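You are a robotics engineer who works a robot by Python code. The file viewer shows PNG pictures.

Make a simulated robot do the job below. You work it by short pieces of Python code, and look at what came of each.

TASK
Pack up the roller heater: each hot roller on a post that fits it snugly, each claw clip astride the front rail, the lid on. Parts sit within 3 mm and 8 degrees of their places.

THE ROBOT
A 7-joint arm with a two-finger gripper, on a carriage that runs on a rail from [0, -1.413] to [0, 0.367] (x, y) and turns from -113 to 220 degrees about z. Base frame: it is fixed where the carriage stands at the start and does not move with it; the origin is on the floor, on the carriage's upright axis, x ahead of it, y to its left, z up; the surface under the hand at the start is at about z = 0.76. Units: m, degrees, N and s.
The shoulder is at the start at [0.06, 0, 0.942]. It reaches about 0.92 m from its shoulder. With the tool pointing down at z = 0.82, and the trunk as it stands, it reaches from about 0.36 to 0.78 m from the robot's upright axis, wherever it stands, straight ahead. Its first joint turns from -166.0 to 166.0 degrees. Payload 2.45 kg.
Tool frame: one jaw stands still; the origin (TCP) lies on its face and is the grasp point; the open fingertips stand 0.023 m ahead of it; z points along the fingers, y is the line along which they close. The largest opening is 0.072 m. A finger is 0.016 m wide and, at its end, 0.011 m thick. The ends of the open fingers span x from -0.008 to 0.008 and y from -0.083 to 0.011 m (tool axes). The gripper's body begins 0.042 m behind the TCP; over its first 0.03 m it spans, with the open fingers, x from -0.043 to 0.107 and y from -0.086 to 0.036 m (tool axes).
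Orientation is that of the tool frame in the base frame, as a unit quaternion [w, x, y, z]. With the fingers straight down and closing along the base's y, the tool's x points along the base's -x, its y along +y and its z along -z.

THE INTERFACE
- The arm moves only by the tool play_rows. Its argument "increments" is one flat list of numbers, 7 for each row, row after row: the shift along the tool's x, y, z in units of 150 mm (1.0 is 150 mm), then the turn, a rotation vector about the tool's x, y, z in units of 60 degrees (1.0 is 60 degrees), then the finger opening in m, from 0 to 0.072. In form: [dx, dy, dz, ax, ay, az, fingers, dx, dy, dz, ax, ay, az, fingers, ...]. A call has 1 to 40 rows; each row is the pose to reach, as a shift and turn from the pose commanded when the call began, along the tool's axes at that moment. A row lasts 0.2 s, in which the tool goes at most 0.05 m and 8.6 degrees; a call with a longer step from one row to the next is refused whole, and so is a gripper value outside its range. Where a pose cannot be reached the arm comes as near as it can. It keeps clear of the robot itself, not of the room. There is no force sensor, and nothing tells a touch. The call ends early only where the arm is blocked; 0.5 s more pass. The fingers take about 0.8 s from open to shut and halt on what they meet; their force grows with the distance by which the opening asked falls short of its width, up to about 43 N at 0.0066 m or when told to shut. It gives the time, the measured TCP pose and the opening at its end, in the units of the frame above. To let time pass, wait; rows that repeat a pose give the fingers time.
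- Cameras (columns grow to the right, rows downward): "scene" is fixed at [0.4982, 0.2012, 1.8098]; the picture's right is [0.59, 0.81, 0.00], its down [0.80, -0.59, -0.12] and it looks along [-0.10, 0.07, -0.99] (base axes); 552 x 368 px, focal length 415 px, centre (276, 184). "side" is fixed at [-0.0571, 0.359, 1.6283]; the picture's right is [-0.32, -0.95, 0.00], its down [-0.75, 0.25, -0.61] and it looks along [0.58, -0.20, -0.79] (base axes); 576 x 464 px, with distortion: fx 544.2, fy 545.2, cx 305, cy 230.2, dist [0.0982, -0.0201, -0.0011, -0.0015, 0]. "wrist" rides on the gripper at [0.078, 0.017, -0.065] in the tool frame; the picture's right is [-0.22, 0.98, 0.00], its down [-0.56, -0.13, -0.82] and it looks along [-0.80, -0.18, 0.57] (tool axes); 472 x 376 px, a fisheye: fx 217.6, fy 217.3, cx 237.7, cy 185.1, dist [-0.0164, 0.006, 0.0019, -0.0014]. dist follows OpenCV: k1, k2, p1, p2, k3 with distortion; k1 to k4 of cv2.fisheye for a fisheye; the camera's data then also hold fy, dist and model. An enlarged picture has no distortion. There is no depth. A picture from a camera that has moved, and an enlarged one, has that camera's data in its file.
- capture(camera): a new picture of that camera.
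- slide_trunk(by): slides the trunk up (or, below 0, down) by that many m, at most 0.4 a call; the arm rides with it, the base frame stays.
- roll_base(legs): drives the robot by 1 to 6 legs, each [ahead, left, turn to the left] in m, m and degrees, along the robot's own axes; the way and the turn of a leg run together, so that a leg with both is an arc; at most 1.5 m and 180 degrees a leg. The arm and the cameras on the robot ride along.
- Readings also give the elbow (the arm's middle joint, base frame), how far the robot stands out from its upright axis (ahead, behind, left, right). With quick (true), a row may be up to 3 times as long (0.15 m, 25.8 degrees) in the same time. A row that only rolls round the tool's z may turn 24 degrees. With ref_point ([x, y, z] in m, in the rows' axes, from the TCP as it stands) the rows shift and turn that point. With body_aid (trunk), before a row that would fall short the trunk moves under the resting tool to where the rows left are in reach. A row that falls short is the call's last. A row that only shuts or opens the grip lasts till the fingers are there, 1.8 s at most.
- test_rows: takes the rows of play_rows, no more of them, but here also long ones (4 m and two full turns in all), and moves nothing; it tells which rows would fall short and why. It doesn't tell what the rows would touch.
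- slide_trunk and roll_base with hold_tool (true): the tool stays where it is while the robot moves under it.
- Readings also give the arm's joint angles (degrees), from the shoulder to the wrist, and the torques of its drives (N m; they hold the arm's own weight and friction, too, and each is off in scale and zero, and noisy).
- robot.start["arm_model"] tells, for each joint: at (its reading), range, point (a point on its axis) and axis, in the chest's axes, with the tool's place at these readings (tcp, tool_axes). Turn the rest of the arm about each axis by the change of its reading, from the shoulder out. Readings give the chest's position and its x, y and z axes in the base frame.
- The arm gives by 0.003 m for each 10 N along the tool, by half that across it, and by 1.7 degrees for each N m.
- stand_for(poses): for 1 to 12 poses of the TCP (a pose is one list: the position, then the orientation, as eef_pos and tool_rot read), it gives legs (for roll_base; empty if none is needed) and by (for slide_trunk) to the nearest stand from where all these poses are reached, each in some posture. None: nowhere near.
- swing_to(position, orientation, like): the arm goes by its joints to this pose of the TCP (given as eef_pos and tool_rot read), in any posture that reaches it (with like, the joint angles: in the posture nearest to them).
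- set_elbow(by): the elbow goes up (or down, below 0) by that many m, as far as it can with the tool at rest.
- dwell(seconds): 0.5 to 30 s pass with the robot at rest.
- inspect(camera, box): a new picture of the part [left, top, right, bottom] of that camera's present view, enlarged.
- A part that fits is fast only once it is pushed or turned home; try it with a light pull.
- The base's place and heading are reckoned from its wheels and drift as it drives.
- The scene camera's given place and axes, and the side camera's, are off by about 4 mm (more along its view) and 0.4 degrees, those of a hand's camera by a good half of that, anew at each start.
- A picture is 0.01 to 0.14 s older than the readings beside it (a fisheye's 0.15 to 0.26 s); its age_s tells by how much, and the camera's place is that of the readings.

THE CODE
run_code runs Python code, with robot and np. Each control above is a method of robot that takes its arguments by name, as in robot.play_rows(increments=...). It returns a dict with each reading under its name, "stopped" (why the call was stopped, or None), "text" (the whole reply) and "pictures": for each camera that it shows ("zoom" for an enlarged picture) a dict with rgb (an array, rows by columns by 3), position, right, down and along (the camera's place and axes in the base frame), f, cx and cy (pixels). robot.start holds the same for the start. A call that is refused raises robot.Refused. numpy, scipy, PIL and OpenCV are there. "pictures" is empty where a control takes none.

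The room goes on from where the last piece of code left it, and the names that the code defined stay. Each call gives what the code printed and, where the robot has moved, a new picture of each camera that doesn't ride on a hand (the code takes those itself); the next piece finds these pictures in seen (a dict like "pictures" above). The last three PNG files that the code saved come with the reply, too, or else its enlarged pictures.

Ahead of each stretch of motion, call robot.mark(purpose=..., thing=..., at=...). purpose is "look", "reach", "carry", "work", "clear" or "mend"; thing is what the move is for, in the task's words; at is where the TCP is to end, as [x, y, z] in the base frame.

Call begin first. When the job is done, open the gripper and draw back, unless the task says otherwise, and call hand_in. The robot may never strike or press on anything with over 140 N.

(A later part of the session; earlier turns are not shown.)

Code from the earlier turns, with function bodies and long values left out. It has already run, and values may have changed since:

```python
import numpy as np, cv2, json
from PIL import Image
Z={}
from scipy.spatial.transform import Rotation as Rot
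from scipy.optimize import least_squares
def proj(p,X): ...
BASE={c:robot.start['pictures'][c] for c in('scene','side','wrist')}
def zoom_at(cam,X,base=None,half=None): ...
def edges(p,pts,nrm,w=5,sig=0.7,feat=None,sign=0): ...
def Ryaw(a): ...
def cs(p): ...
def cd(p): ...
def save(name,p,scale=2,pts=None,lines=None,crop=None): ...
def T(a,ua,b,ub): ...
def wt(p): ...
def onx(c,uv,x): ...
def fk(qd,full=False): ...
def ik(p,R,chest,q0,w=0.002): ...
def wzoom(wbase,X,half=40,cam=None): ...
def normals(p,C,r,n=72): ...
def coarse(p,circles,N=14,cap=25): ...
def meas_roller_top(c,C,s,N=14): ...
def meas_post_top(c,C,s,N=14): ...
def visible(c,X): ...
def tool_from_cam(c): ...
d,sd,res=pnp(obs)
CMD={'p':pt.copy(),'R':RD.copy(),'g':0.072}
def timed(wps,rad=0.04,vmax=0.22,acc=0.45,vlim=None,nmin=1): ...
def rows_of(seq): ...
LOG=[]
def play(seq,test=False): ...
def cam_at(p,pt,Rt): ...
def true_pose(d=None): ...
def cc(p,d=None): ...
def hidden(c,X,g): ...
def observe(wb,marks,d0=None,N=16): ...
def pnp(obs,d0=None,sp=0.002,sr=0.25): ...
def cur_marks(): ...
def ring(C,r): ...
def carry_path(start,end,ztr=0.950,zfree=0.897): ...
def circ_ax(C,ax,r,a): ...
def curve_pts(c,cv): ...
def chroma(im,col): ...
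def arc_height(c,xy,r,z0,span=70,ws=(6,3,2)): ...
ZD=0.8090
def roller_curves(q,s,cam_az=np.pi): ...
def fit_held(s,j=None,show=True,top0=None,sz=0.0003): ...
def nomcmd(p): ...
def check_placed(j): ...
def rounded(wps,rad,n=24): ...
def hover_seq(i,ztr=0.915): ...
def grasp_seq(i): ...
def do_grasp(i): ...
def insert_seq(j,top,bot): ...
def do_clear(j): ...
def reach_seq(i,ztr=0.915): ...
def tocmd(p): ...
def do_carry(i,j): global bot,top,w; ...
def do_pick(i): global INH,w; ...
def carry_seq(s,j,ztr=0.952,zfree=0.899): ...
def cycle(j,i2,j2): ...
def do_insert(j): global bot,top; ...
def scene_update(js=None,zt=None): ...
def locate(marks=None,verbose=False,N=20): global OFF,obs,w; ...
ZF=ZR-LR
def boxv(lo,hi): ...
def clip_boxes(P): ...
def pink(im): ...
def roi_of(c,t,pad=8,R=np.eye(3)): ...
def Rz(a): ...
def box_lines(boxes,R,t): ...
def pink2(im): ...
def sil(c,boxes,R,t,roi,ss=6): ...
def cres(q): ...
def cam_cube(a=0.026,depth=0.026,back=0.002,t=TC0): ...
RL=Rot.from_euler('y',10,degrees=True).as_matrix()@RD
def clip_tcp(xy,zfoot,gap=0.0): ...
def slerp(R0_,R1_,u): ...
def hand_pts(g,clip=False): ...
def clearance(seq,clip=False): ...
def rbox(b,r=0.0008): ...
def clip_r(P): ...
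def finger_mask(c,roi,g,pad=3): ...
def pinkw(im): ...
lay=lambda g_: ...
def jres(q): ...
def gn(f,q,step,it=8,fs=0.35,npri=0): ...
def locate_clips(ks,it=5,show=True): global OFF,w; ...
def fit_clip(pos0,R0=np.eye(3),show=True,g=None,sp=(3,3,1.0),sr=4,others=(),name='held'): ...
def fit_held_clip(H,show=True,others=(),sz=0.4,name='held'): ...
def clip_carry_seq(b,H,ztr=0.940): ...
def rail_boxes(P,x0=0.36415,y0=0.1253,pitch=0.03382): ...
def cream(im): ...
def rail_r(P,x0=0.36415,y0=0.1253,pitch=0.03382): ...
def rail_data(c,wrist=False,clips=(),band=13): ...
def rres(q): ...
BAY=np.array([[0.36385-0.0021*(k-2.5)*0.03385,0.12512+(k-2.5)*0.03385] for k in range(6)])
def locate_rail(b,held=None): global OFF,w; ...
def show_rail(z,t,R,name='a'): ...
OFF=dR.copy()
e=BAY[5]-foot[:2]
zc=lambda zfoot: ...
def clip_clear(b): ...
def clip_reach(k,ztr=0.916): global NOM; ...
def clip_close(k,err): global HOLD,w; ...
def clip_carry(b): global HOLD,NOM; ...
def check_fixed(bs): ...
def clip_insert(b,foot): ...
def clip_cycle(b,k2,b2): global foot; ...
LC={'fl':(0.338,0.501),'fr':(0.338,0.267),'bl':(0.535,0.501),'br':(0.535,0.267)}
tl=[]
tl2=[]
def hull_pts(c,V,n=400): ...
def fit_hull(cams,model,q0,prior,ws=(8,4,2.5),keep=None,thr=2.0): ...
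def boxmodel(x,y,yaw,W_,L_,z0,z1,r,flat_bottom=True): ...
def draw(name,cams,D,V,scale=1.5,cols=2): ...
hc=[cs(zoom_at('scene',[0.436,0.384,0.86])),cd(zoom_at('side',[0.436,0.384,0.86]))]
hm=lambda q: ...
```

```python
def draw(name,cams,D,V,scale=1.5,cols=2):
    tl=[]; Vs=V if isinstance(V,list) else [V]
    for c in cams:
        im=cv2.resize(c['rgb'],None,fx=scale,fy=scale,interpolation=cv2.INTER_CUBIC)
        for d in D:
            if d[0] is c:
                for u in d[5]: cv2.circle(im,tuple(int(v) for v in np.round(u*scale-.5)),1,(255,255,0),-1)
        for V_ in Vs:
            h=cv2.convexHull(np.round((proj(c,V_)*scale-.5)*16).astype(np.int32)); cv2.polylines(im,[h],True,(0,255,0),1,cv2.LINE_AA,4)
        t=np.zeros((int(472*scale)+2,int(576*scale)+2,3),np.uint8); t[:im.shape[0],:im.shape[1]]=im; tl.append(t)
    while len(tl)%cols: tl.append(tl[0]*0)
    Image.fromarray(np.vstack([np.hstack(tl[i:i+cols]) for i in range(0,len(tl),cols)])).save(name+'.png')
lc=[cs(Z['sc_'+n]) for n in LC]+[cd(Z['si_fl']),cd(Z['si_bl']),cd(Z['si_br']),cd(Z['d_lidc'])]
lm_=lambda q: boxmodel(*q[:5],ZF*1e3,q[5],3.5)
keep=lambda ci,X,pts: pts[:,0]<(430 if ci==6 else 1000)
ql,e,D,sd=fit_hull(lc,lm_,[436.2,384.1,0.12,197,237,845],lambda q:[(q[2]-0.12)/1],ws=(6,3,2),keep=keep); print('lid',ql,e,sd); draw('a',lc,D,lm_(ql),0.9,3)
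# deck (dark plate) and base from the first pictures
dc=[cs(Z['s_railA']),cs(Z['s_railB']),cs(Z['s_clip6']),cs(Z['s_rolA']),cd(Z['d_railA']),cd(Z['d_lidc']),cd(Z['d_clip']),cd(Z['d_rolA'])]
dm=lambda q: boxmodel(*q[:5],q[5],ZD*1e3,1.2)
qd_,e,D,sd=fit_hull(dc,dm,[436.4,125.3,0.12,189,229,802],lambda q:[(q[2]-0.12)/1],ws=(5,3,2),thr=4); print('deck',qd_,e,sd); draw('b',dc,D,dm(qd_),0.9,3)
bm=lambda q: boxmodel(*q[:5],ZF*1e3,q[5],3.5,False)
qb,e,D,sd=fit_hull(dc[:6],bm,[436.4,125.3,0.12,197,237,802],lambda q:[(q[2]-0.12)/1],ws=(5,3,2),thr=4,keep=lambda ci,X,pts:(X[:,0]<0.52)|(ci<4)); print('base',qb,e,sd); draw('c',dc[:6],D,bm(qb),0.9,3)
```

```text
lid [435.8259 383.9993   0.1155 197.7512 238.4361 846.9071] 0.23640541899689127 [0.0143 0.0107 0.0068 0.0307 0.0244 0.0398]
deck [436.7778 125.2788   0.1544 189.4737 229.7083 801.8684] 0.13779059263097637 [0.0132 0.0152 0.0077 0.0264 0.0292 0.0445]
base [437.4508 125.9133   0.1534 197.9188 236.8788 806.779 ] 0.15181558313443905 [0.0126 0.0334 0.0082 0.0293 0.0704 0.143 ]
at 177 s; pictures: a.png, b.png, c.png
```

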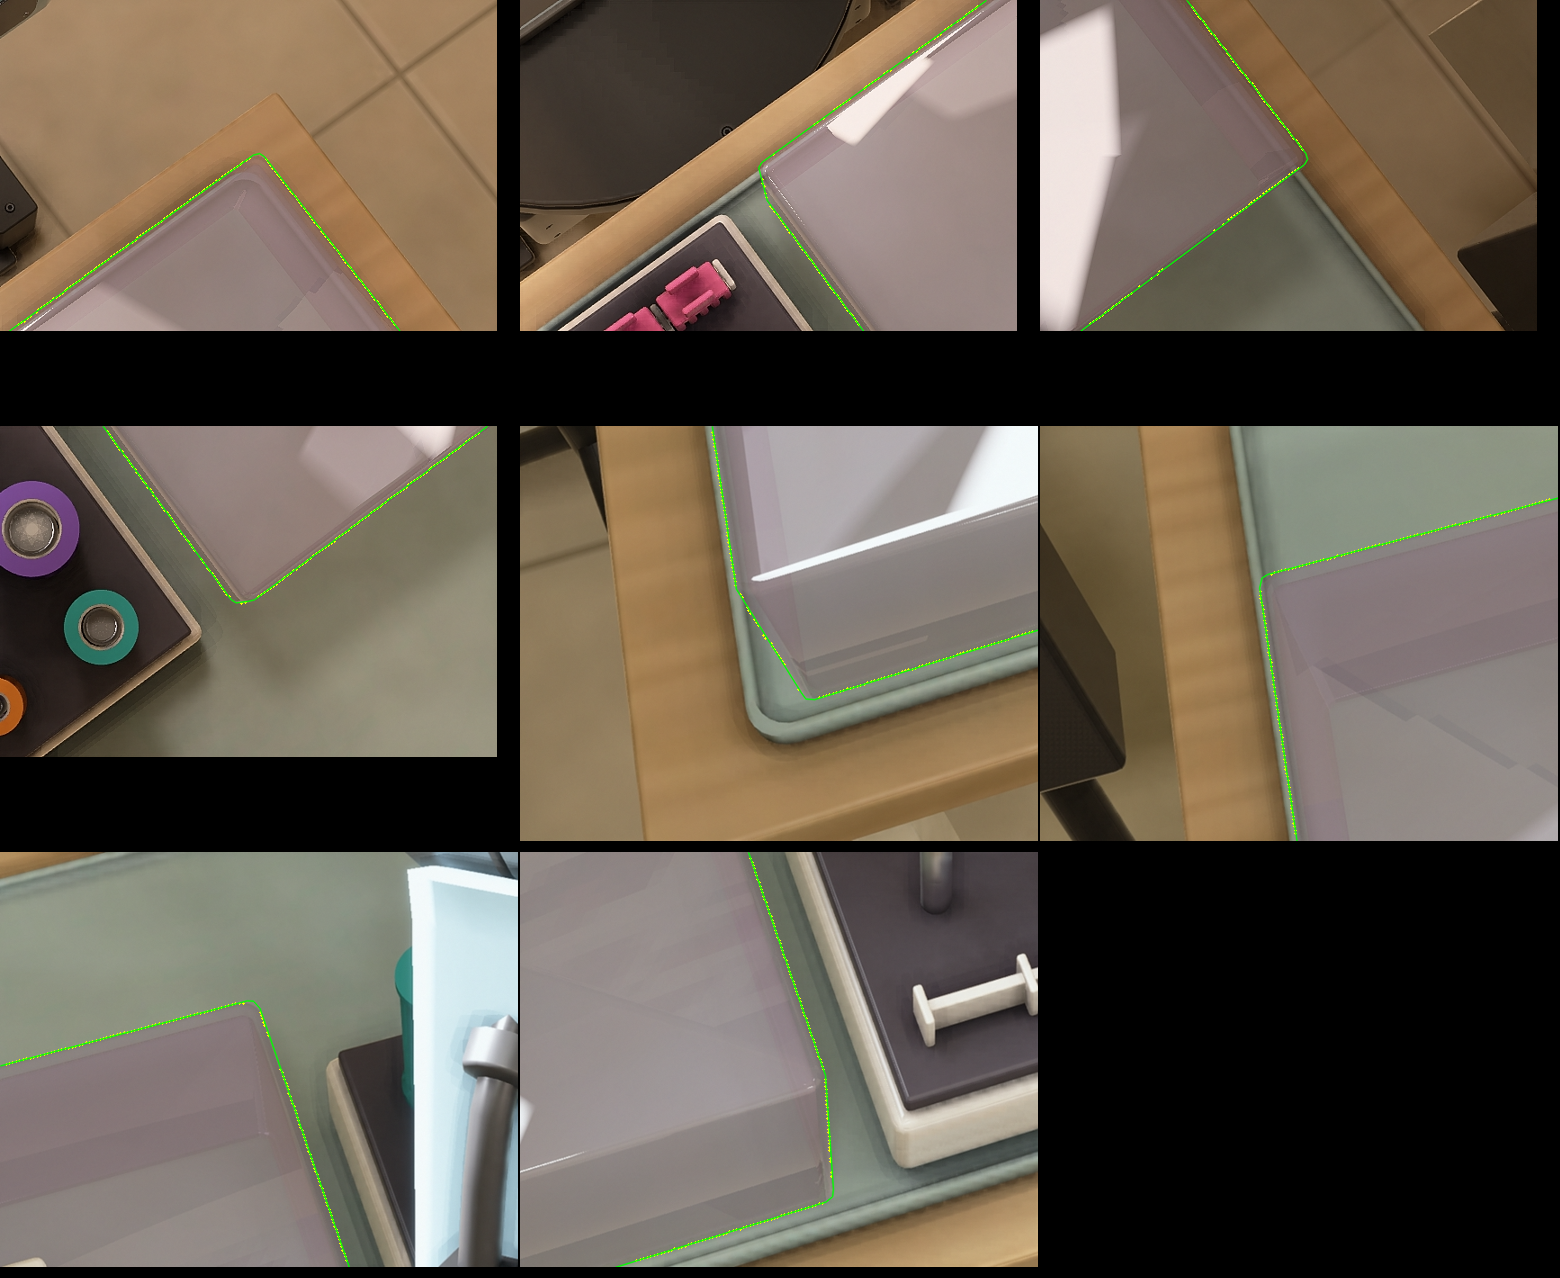

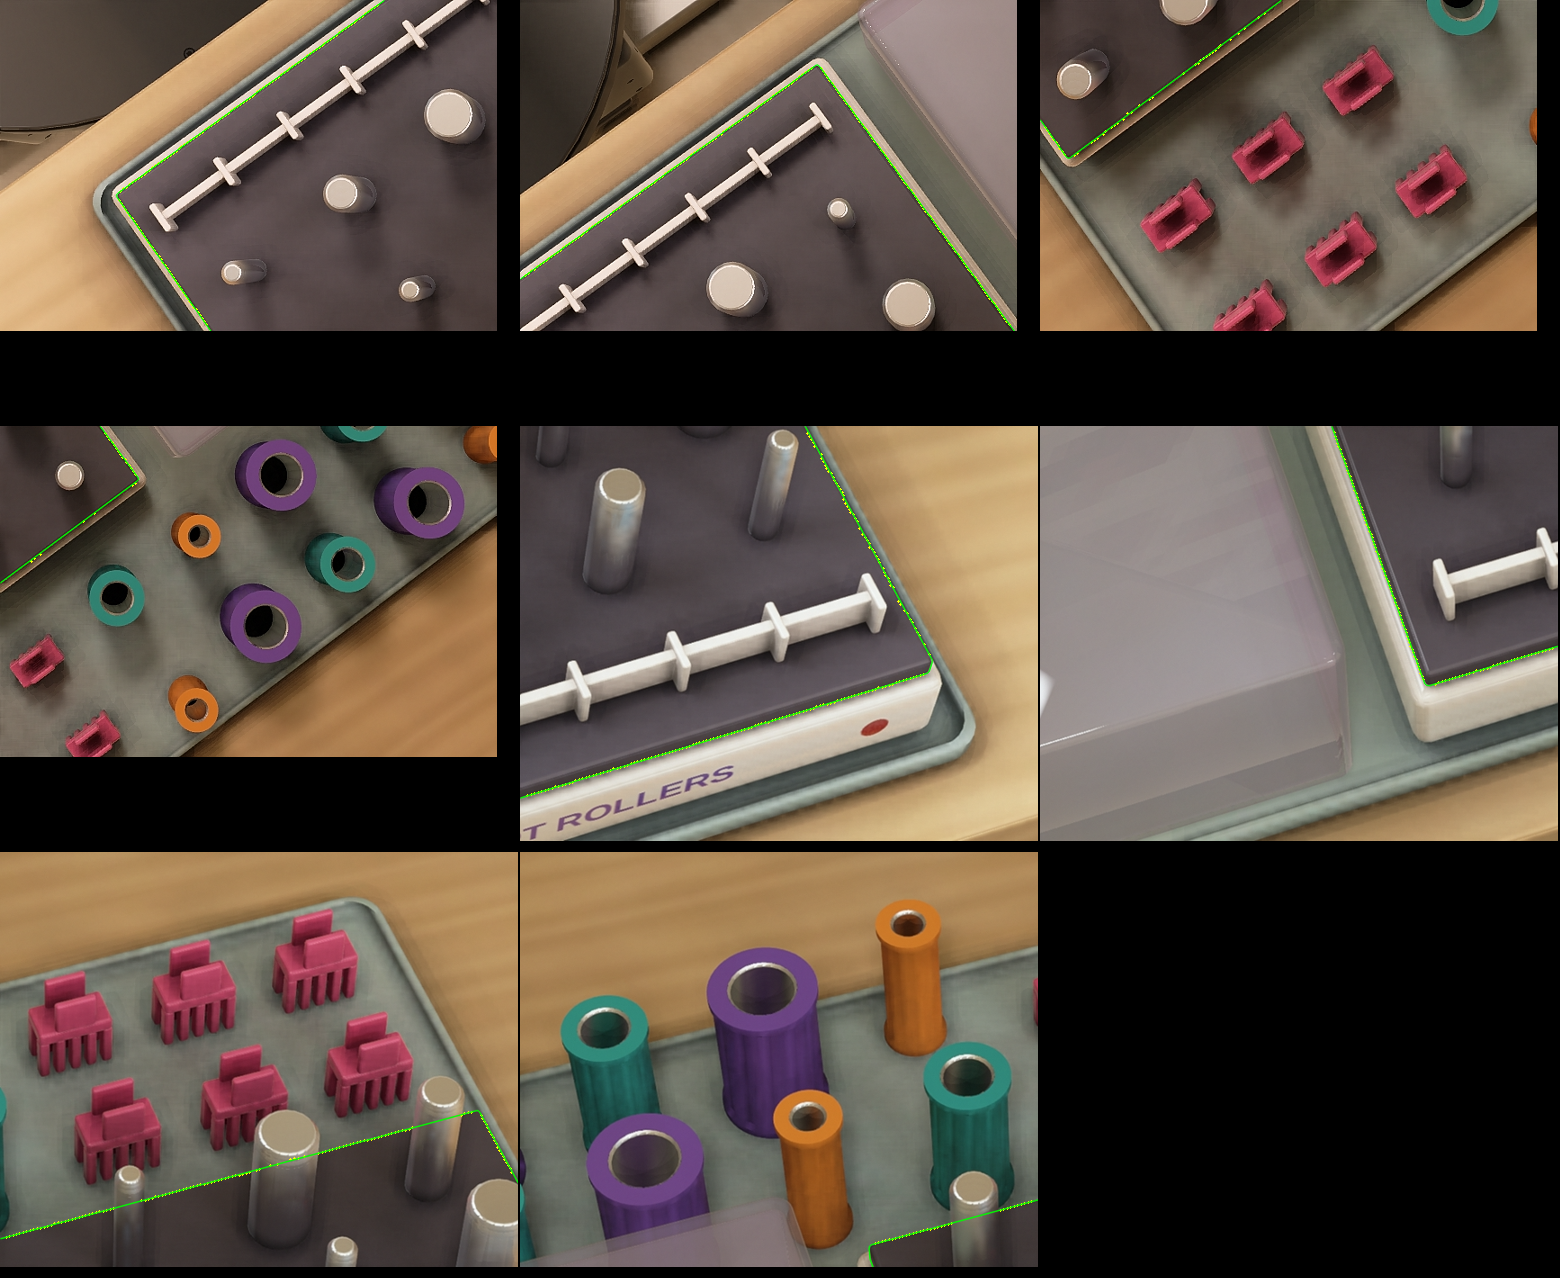

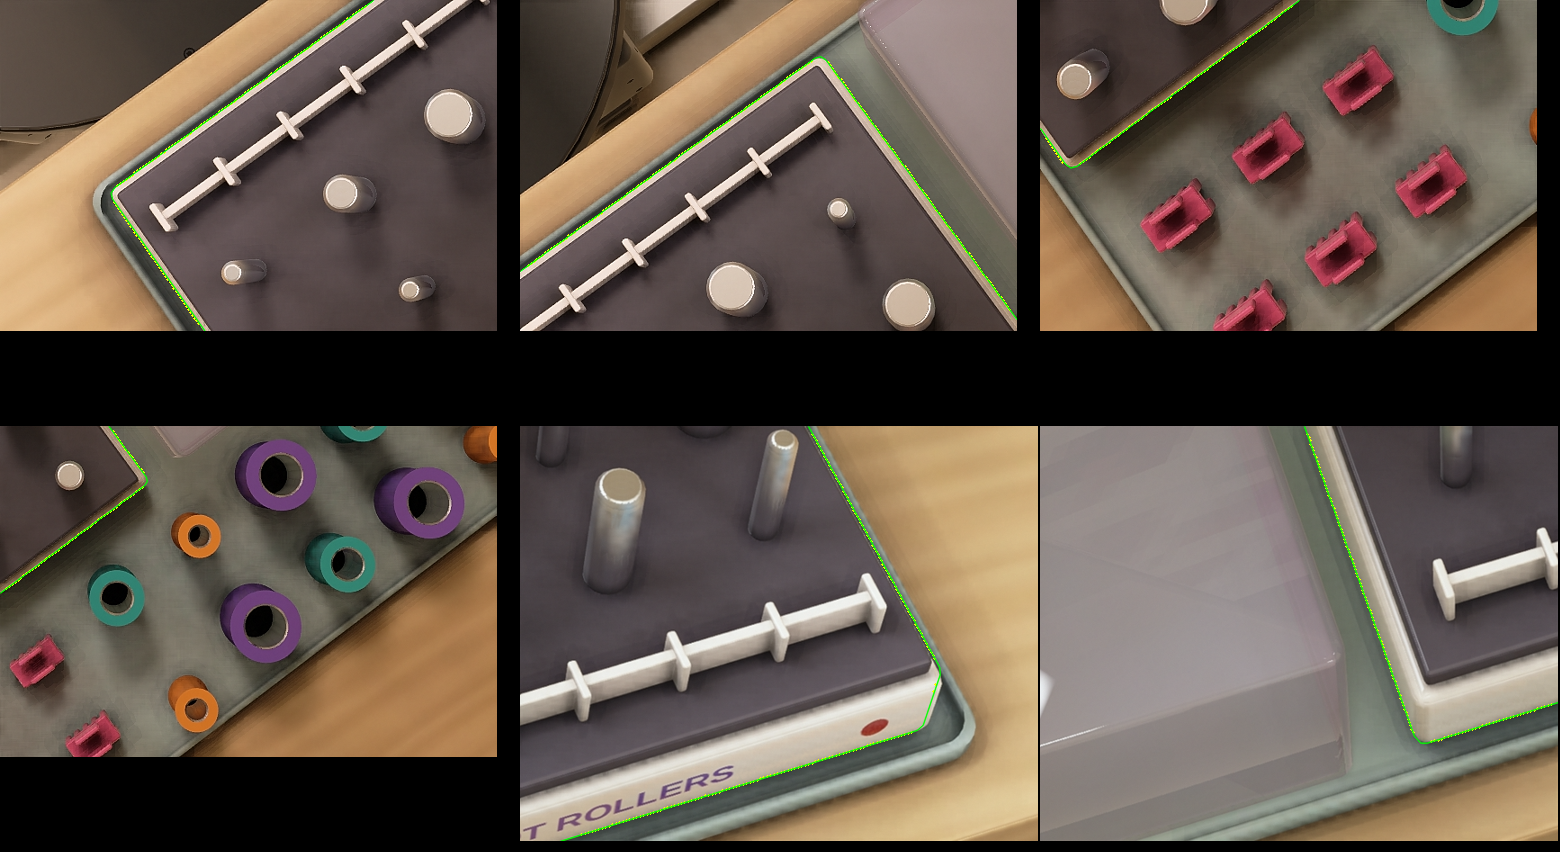

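```python
NOM=np.array([0.0001,-0.0014,0.0010])
HND=np.array([0.4362,0.38414]); HL=0.0598; ZH=0.873
RH=Ryaw(0.2)
p=CMD['p']; e=nomcmd([HND[0],HND[1]+HL/2+0.002,ZH]); b=nomcmd([HND[0],HND[1]+HL/2+0.006,ZH+0.014]); a=np.r_[b[:2],0.935]
P,u=timed([p,a,b,e],rad=[(0.035,0.035),0.004],vlim=lambda q,d,rest: 0.015+rest*3)
seq=[(q,slerp(RL,RH,t_/0.6),0.072) for q,t_ in zip(P,u)]; print(P,clearance(seq)); print(play(seq,True)['text'])
robot.mark(purpose='reach',thing='lid',at=[float(HND[0]),float(HND[1]+HL/2),ZH])
r=play(seq); OFF[:3]=NOM; OFF[3:]=np.radians([-0.12,-0.28,-0.12])
check_fixed(list(range(6))); scene_update()
save('a',zoom_at('side',np.r_[BAY[1],ZD+0.02]+[0,0.01,0])); save('b',zoom_at('side',np.r_[BAY[4],ZD+0.02]));
w=robot.capture(camera='wrist')['pictures']['wrist']; save('w',cc(w));
```

```text
[[0.3684 0.0613 0.9071]
 [0.3736 0.0888 0.9092]
 [0.3814 0.1303 0.9124]
 [0.3894 0.173  0.9157]
 [0.3974 0.2157 0.919 ]
 [0.4055 0.2583 0.9224]
 [0.4135 0.301  0.9257]
 [0.4215 0.3437 0.929 ]
 [0.4295 0.3864 0.9323]
 [0.4355 0.4185 0.9173]
 [0.4361 0.4214 0.8948]
 [0.4361 0.4204 0.8822]
 [0.4361 0.4184 0.8755]
 [0.4361 0.4174 0.872 ]] (0.019, 2, 2)
every row is in reach
t 179.9 rows 14 stopped None cmd [0.4361 0.4174 0.872 ] read-cmd [-0.3  -0.24 -1.4 ] rot [ 0.2292  0.0004 -0.2   ] grip 0.0722 q [-27.3, 22.1, -12.6, 125.7, -0.8, 38.3, -1.8] chest [0.0002, 0.302, 0.9409]
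bay 0 off mm [-0.14 -0.06 -0.37] turn [0.  1.  0.1] rms 0.111 pink px [5080, 11709]
bay 1 off mm [ 0.64 -0.1  -0.07] turn [0.8 0.4 0.4] rms 0.12 pink px [6115, 13818]
bay 2 off mm [ 0.73  0.52 -0.24] turn [0.6 0.5 0.5] rms 0.12 pink px [6107, 13627]
bay 3 off mm [-0.17  0.03  0.28] turn [1.6 1.4 1.1] rms 0.13 pink px [5885, 13473]
bay 4 off mm [0.59 0.41 0.06] turn [1.2 0.8 1. ] rms 0.126 pink px [5799, 12659]
bay 5 off mm [ 0.39 -0.06  0.48] turn [ 0.2  1.  -0.2] rms 0.127 pink px [4835, 11484]
on11 M scene top-post [ 0.01 -0.33] wrist [ 0.   -0.33] dr -0.03 0.05 72 True
on10 S scene top-post [0.18 0.43] wrist [0.17 0.43] dr 0.02 0.05 72 True
on9 L scene top-post [-0.33  0.58] wrist [-0.35  0.57] dr -0.07 0.05 72 True
on8 M scene top-post [ 0.14 -0.06] wrist [ 0.13 -0.06] dr -0.04 0.04 72 True
on7 L scene top-post [-0.08  0.42] wrist [-0.08  0.42] dr -0.06 0.05 72 True
on6 M scene top-post [-0.52 -0.49] wrist [-0.54 -0.49] dr -0.03 0.05 72 True
on5 S scene top-post [0.05 0.26] wrist [0.04 0.26] dr -0.01 0.06 72 True
on4 L scene top-post [-0.    0.69] wrist [-0.02  0.69] dr -0.07 0.06 71 True
on3 S scene top-post [-0.1   0.01] wrist [-0.1   0.01] dr -0.01 0.06 72 True
on2 L scene top-post [ 0.35 -0.39] wrist [ 0.36 -0.4 ] dr -0.07 0.06 72 True
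on1 M scene top-post [-0.16  0.55] wrist [-0.15  0.55] dr -0.03 0.04 72 True
on0 S scene top-post [ 0.29 -0.38] wrist [ 0.12 -0.37] dr -0.02 0.06 72 True
at 180 s; pictures: scene, side, a.png, b.png, w.png
```

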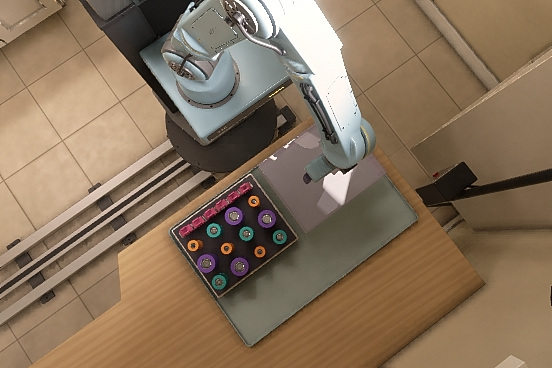

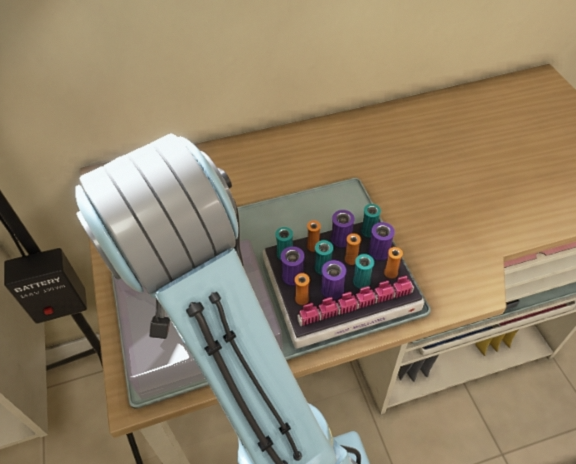

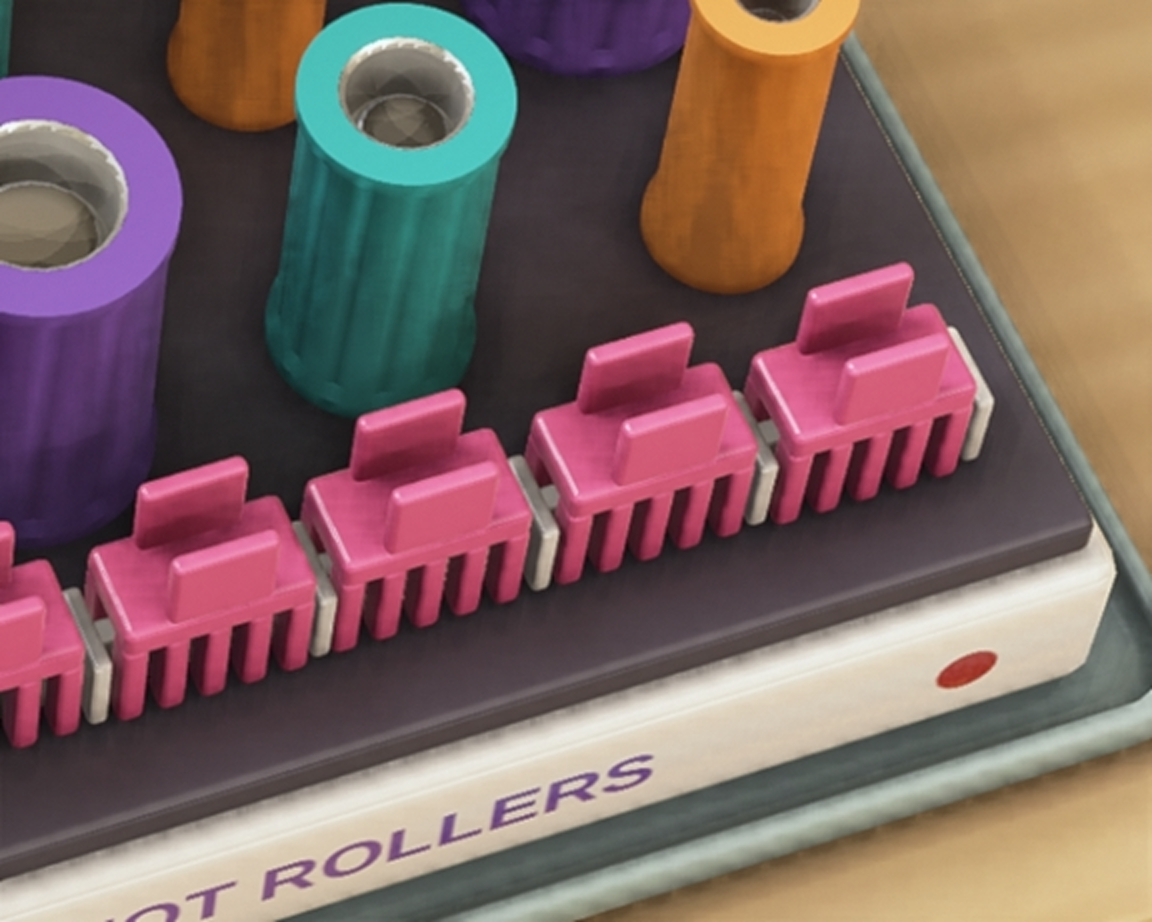

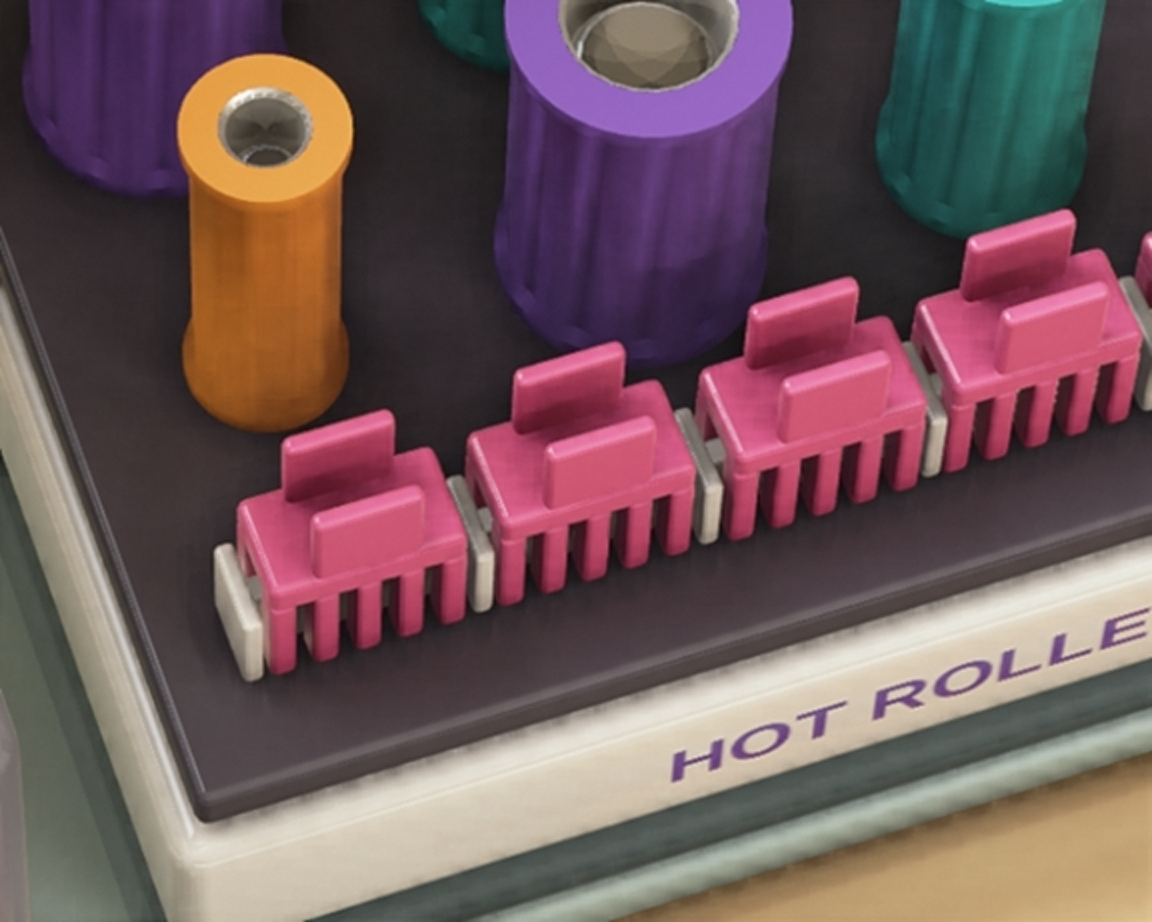

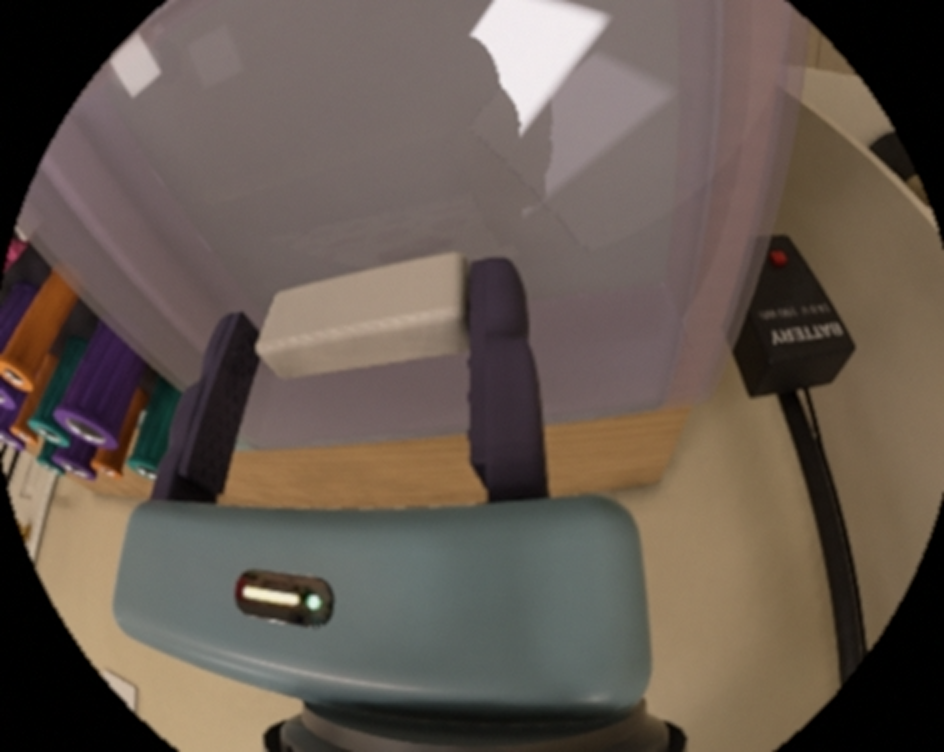

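```python
HV=hm(qh)
def handle_offset(V,show=True):
    z=wzoom(w,V.mean(0),75,cc(w)); d=OFF.copy(); g=LOG[-1][2]['gripper_width']
    # move the handle instead of the camera, then turn that into a hand offset
    m=V.mean(0); model=lambda q: (V-m)@Rot.from_rotvec(np.radians(q[3:])).as_matrix().T+m+q[:3]*1e-3
    c=cc(z); fm=finger_mask(c,[0,0,472,472],g,4)
    keep=lambda ci,X,pts: fm[np.clip(pts[:,1].astype(int),0,471),np.clip(pts[:,0].astype(int),0,471)]>0
    q,e,D,sd=fit_hull([c],model,np.zeros(6),lambda q:np.r_[q[:3]/2,q[3:]/0.2],ws=(14,6,3,2),keep=keep)
    if show: draw('a',[c],D,model(q),2,1)
    return q,e,sd
q,e,sd=handle_offset(HV); print('handle seen at',np.round(q,2),e,np.round(sd,2))
OFF[:3]-=q[:3]*1e-3; pt,Rt=true_pose(); print('offset',OFF[:3]*1e3,'tcp err',(pt-[HND[0],HND[1]+HL/2,ZH])*1e3)
```

```text
handle seen at [-0.54  1.21  0.12 -0.09 -0.04  0.39] 0.1763669527967006 [0.09 0.15 0.09 0.19 0.21 0.19]
offset [ 0.6388 -2.6125  0.8833] tcp err [ 0.5388  0.7875 -0.1167]
at 180 s; pictures: a.png
```

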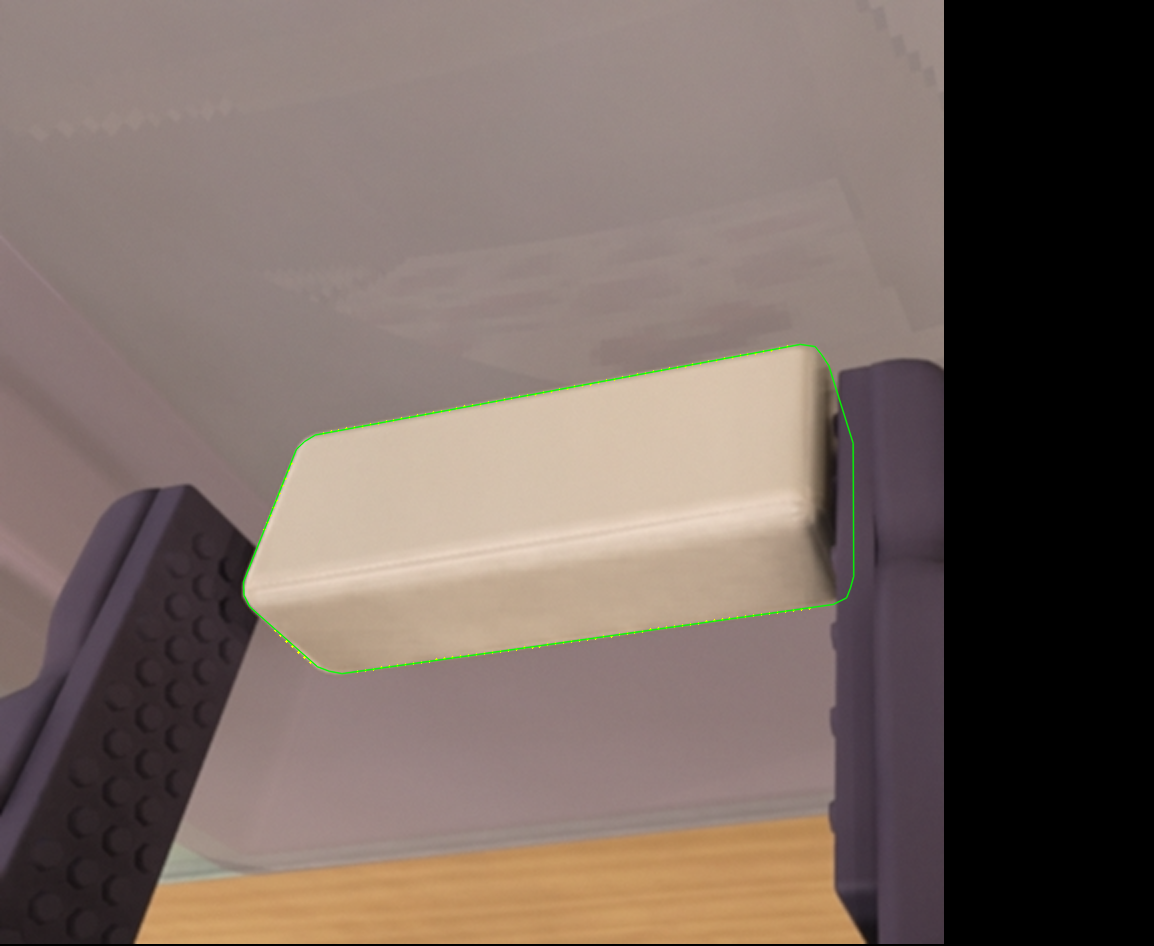

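```python
c_=CMD['p']+[-0.0003,-0.0007,0]
r=play([(c_,RH,0.064),(c_,RH,HL-0.007)])
assert abs(r['gripper_width']-0.059)<0.002
w=robot.capture(camera='wrist')['pictures']['wrist']
qg,e,sd=handle_offset(HV,False); print('handle',np.round(qg,2))
DC=np.array([0.4367,0.1253]); ZLEDGE=0.8022
def lid_cams(cen,z,names=('fl','fr','bl','br')):
    cams=[]
    for n in names:
        X=[cen[0]+(-0.099 if n[0]=='f' else 0.099),cen[1]+(0.119 if n[1]=='l' else -0.119),z+0.04]
        cams+= [cs(zoom_at('scene',X)),cd(zoom_at('side',X))]
    return cams
st=CMD['p']; GRASP=st.copy(); ztr=st[2]+0.120
end=np.array([st[0]+0.0005,st[1]-0.2588-0.0008,ztr-0.004])
P,u=timed([st,[st[0],st[1],ztr],[end[0],end[1],ztr],end],rad=[(0.03,0.018),(0.03,0.004)],vmax=0.16,acc=0.3,vlim=lambda q,d,rest: min(0.02+rest*3,0.03+d*3))
seq=[(q,RH,CMD['g']) for q in P]
print(np.c_[P[:,1]-st[1]+0.2648,P[:,2]-st[2]+ZF].T); print(play(seq,True)['text'])
robot.mark(purpose='carry',thing='lid',at=[float(DC[0]),float(DC[1]+HL/2),float(ZH+ZLEDGE-ZF)])
r=play(seq)
w=robot.capture(camera='wrist')['pictures']['wrist']; save('w',cc(w));
```

```text
t 181.0 rows 2 stopped None cmd [0.4358 0.4167 0.872 ] read-cmd [-0.5  -1.74 -1.3 ] rot [ 0.1146  0.0002 -0.2   ] grip 0.0598 q [-27.2, 22.1, -12.6, 125.7, -0.9, 38.3, -2.0] chest [0.0002, 0.3019, 0.9409]
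handle [-0.28  0.    1.14 -0.31  0.    0.08]
[[0.2648 0.2648 0.2648 0.2648 0.2639 0.2437 0.213  0.1822 0.1515 0.1208 0.09   0.0593 0.0332 0.0176 0.0089 0.0052]
 [0.7734 0.786  0.808  0.8383 0.869  0.8872 0.8872 0.8872 0.8872 0.8872 0.8872 0.8872 0.8872 0.8867 0.8855 0.8832]]
every row is in reach
t 184.6 rows 16 stopped None cmd [0.4363 0.1571 0.988 ] read-cmd [-0.4  -0.24 -1.7 ] rot [-0.2292 -0.0004 -0.0854] grip 0.0591 q [-1.0, 12.7, -25.7, 114.9, -10.4, 62.9, -45.1] chest [0.0002, 0.3019, 0.9409]
at 185 s; pictures: scene, side, w.png
```

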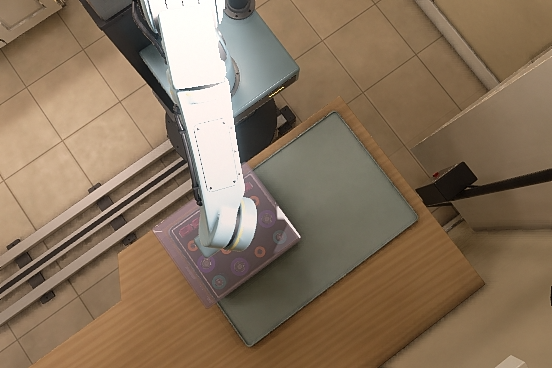

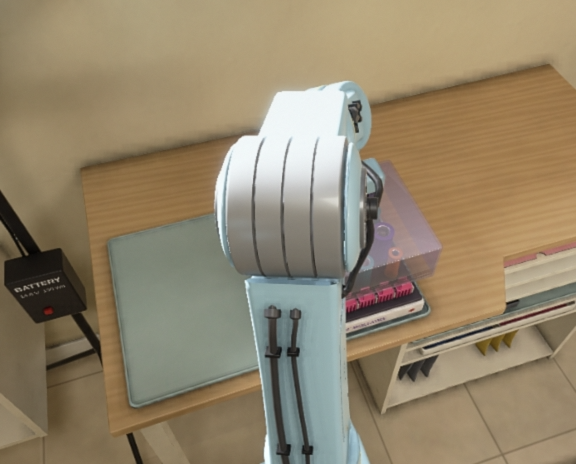

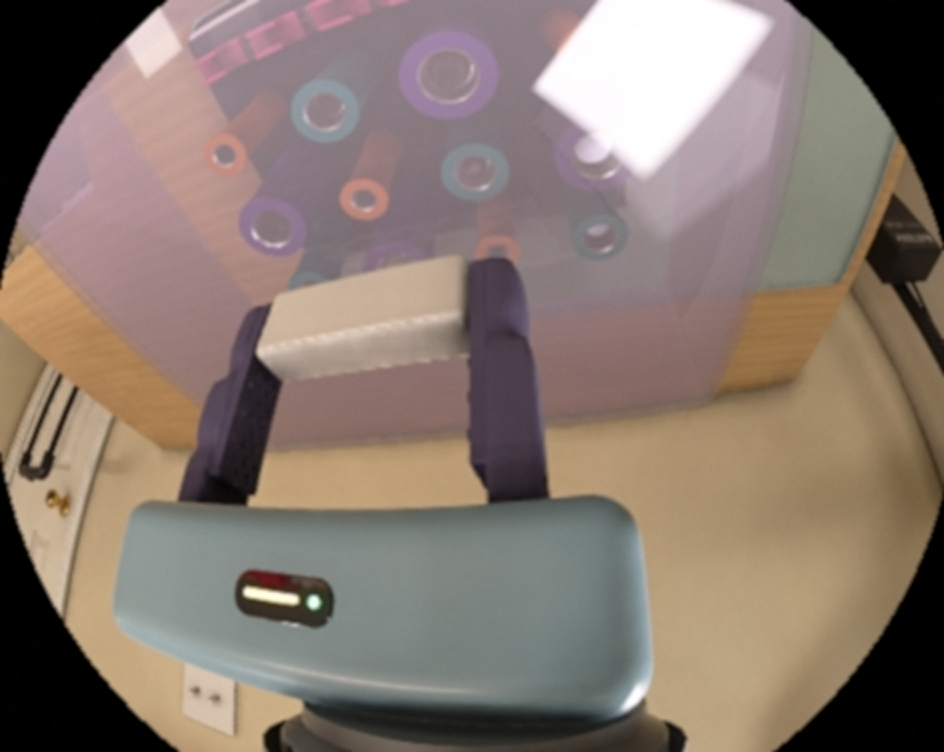

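```python
LV=boxmodel(0,0,0,ql[3],ql[4],0,ql[5]-ZF*1e3,3.5)
LOFF=np.array([ql[0]-436.2,ql[1]-384.14])*1e-3   # bias of the outline fit against the handle
def lid_model(q): return LV@Rot.from_rotvec(np.radians(q[3:])).as_matrix().T+q[:3]*1e-3
def arm_mask(c):
    im=c['rgb'].astype(float); m=((im[...,2]>im[...,0]+8)&(im[...,1]>im[...,0]+5)&(im[...,2]>110))|(im.min(2)>225)
    m=cv2.morphologyEx(m.astype(np.uint8),cv2.MORPH_OPEN,np.ones((9,9),np.uint8))
    return cv2.dilate(m,np.ones((41,41),np.uint8))
def fit_lid(z0,xy=None,show=True,ws=(10,5,3,2),name='a'):
    xy=DC if xy is None else xy; cams=lid_cams(xy,z0); ms=[arm_mask(c) for c in cams]
    def keep(ci,X,pts):
        H,Wd=ms[ci].shape; ok=ms[ci][np.clip(pts[:,1].astype(int),0,H-1),np.clip(pts[:,0].astype(int),0,Wd-1)]==0
        if ci%2==1 and not FREE: ok&=proj(cd(BASE['side']),X)[:,0]>SIDE_U
        return ok
    q0=np.r_[xy*1e3,z0*1e3,0,0,0.13]
    q,e,D,sd=fit_hull(cams,lid_model,q0,lambda q:np.r_[(q[:3]-q0[:3])/3,(q[3:]-q0[3:])/0.7],ws=ws,keep=keep,thr=2.5)
    print('lid centre-deck mm',np.round(q[:2]-DC*1e3,2),'rim z',round(q[2],2),'tilt/yaw',np.round(q[3:],2),'px',round(e,2),'sd',np.round(sd,2),[len(d[1]) for d in D])
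    if show: draw(name,[d[0] for d in D if len(d[1])>5],D,lid_model(q),0.9,3)
    return q
FREE=False; SIDE_U=383
qL=fit_lid(0.8825)
OFF[:3]=[0.0002,-0.0014,0.0005]; locate(verbose=True)
pt,Rt=true_pose(); HVn=HV-HV.mean(0)+[DC[0],DC[1],HV.mean(0)[2]+0.8825-ZF]
qg,e,sd=handle_offset(HVn,False); print('handle by wrist: off deck centre',np.round(qg,2))
```

```text
lid centre-deck mm [-0.27  0.21] rim z 883.56 tilt/yaw [ 0.52 -0.02  0.16] px 0.27 sd [0.06 0.09 0.15 0.08 0.04 0.01] [54, 123, 127, 64, 147, 92]
on11 [-0.0204 -0.0073] -0.09 0.04 68 True
on9 [ 0.05   -0.0049] -0.08 0.06 32 False
on8 [ 0.0234 -0.0723] -0.1 0.03 28 False
on7 [-0.0455  0.0109] -0.12 0.03 41 True
on6 [-0.0472  0.0142] -0.08 0.03 72 True
on5 [0.1007 0.0258] -0.02 0.03 69 True
on4 [-0.0243 -0.0256] -0.09 0.04 71 True
on3 [-0.0872 -0.029 ] -0.05 0.04 64 True
on2 [-0.0302  0.0245] -0.09 0.04 72 True
on1 [-0.005  0.031] -0.05 0.04 71 True
on0 [-0.0266  0.0241] -0.05 0.04 71 True
offset mm [-0.12 -0.84  0.25] deg [ 0.29  0.   -0.2 ] sd [0.26 0.22 0.14] used ['on11', 'on7', 'on6', 'on5', 'on4', 'on3', 'on2', 'on1', 'on0'] rms 0.03 max 0.09
handle by wrist: off deck centre [-1.37 -0.    1.19  0.08  0.   -0.07]
at 185 s; pictures: a.png
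```

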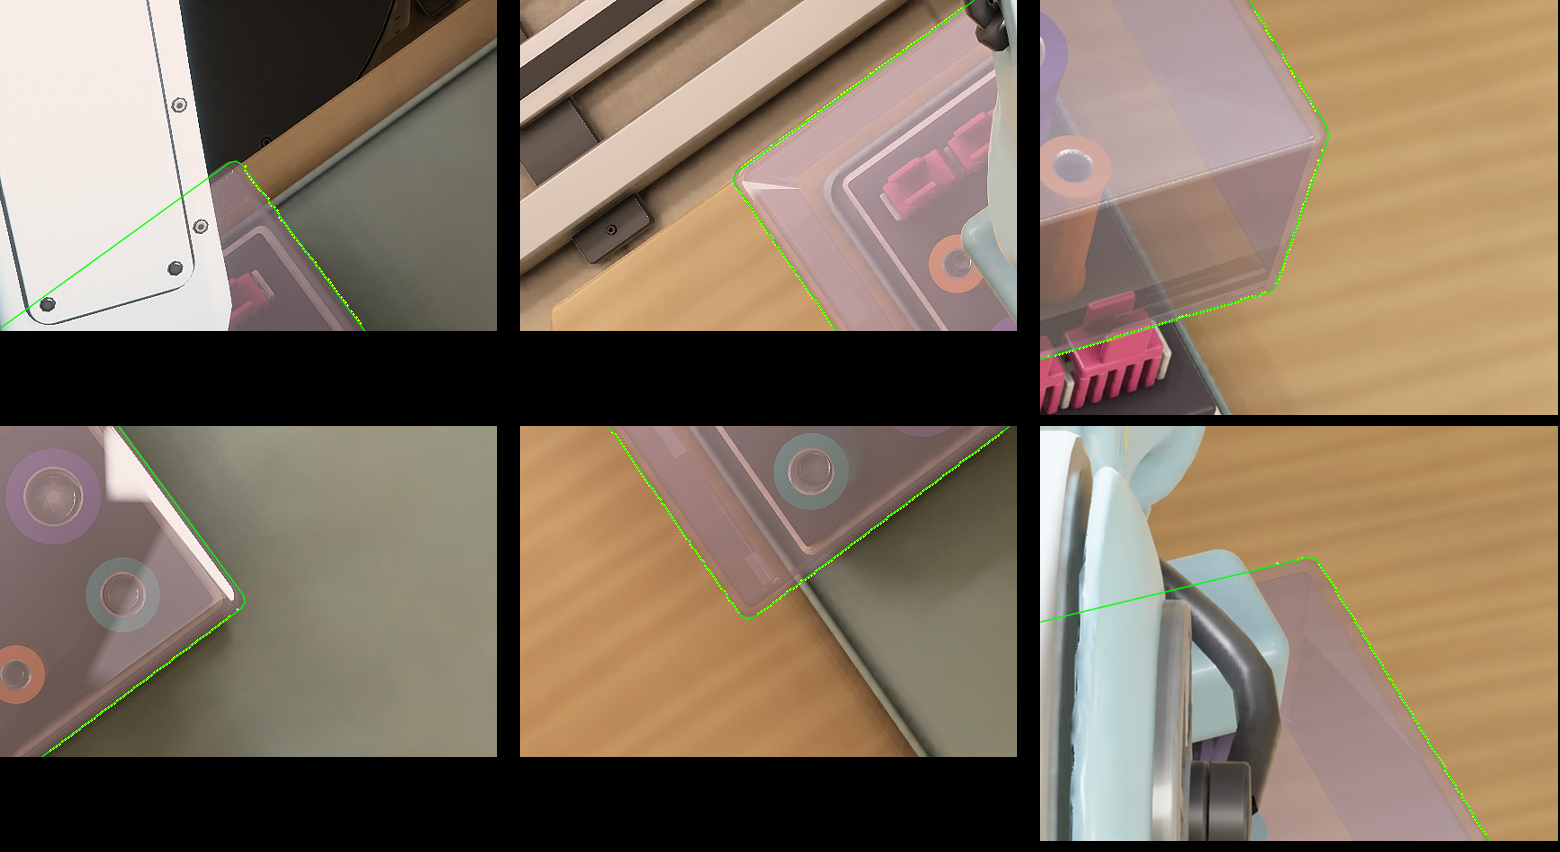

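```python
R2=Rot.from_euler('x',-0.45,degrees=True).as_matrix()@RH
p=CMD['p']; e=p+[0.0002,-0.0002+0.0008,0.8135-qL[2]*1e-3-0.0002]
P,u=timed([p,e],vmax=0.09,acc=0.25,vlim=lambda q,d,rest: 0.01+rest*3.5)
r=play([(q,slerp(RH,R2,t_/0.4),CMD['g']) for q,t_ in zip(P,u)]); print(r['joint torques'])
qL=fit_lid(0.8138)
locate()
```

```text
t 186.5 rows 7 stopped None cmd [0.4365 0.1577 0.9177] read-cmd [ 0.4     0.06   -2.2421] rot [ 0.2208 -0.0007 -0.0854] grip 0.0597 q [1.4, 19.1, -23.7, 120.9, -1.7, 48.8, -45.1] chest [0.0003, 0.3019, 0.9409]
[0.6, -15.66, -0.87, -7.35, -0.11, -0.22, -0.08]
lid centre-deck mm [0.32 1.01] rim z 813.47 tilt/yaw [0.63 0.   0.12] px 0.29 sd [0.05 0.12 0.18 0.11 0.03 0.01] [49, 123, 137, 68, 145, 84]
offset mm [ 0.65 -1.73  0.38] deg [ 0.24 -0.13 -0.19] sd [0.09 0.1  0.1 ] used ['on11', 'on9', 'on7', 'on4', 'on3', 'on2', 'on1', 'on0'] rms 0.02 max 0.04
at 186 s; pictures: scene, side, a.png
```

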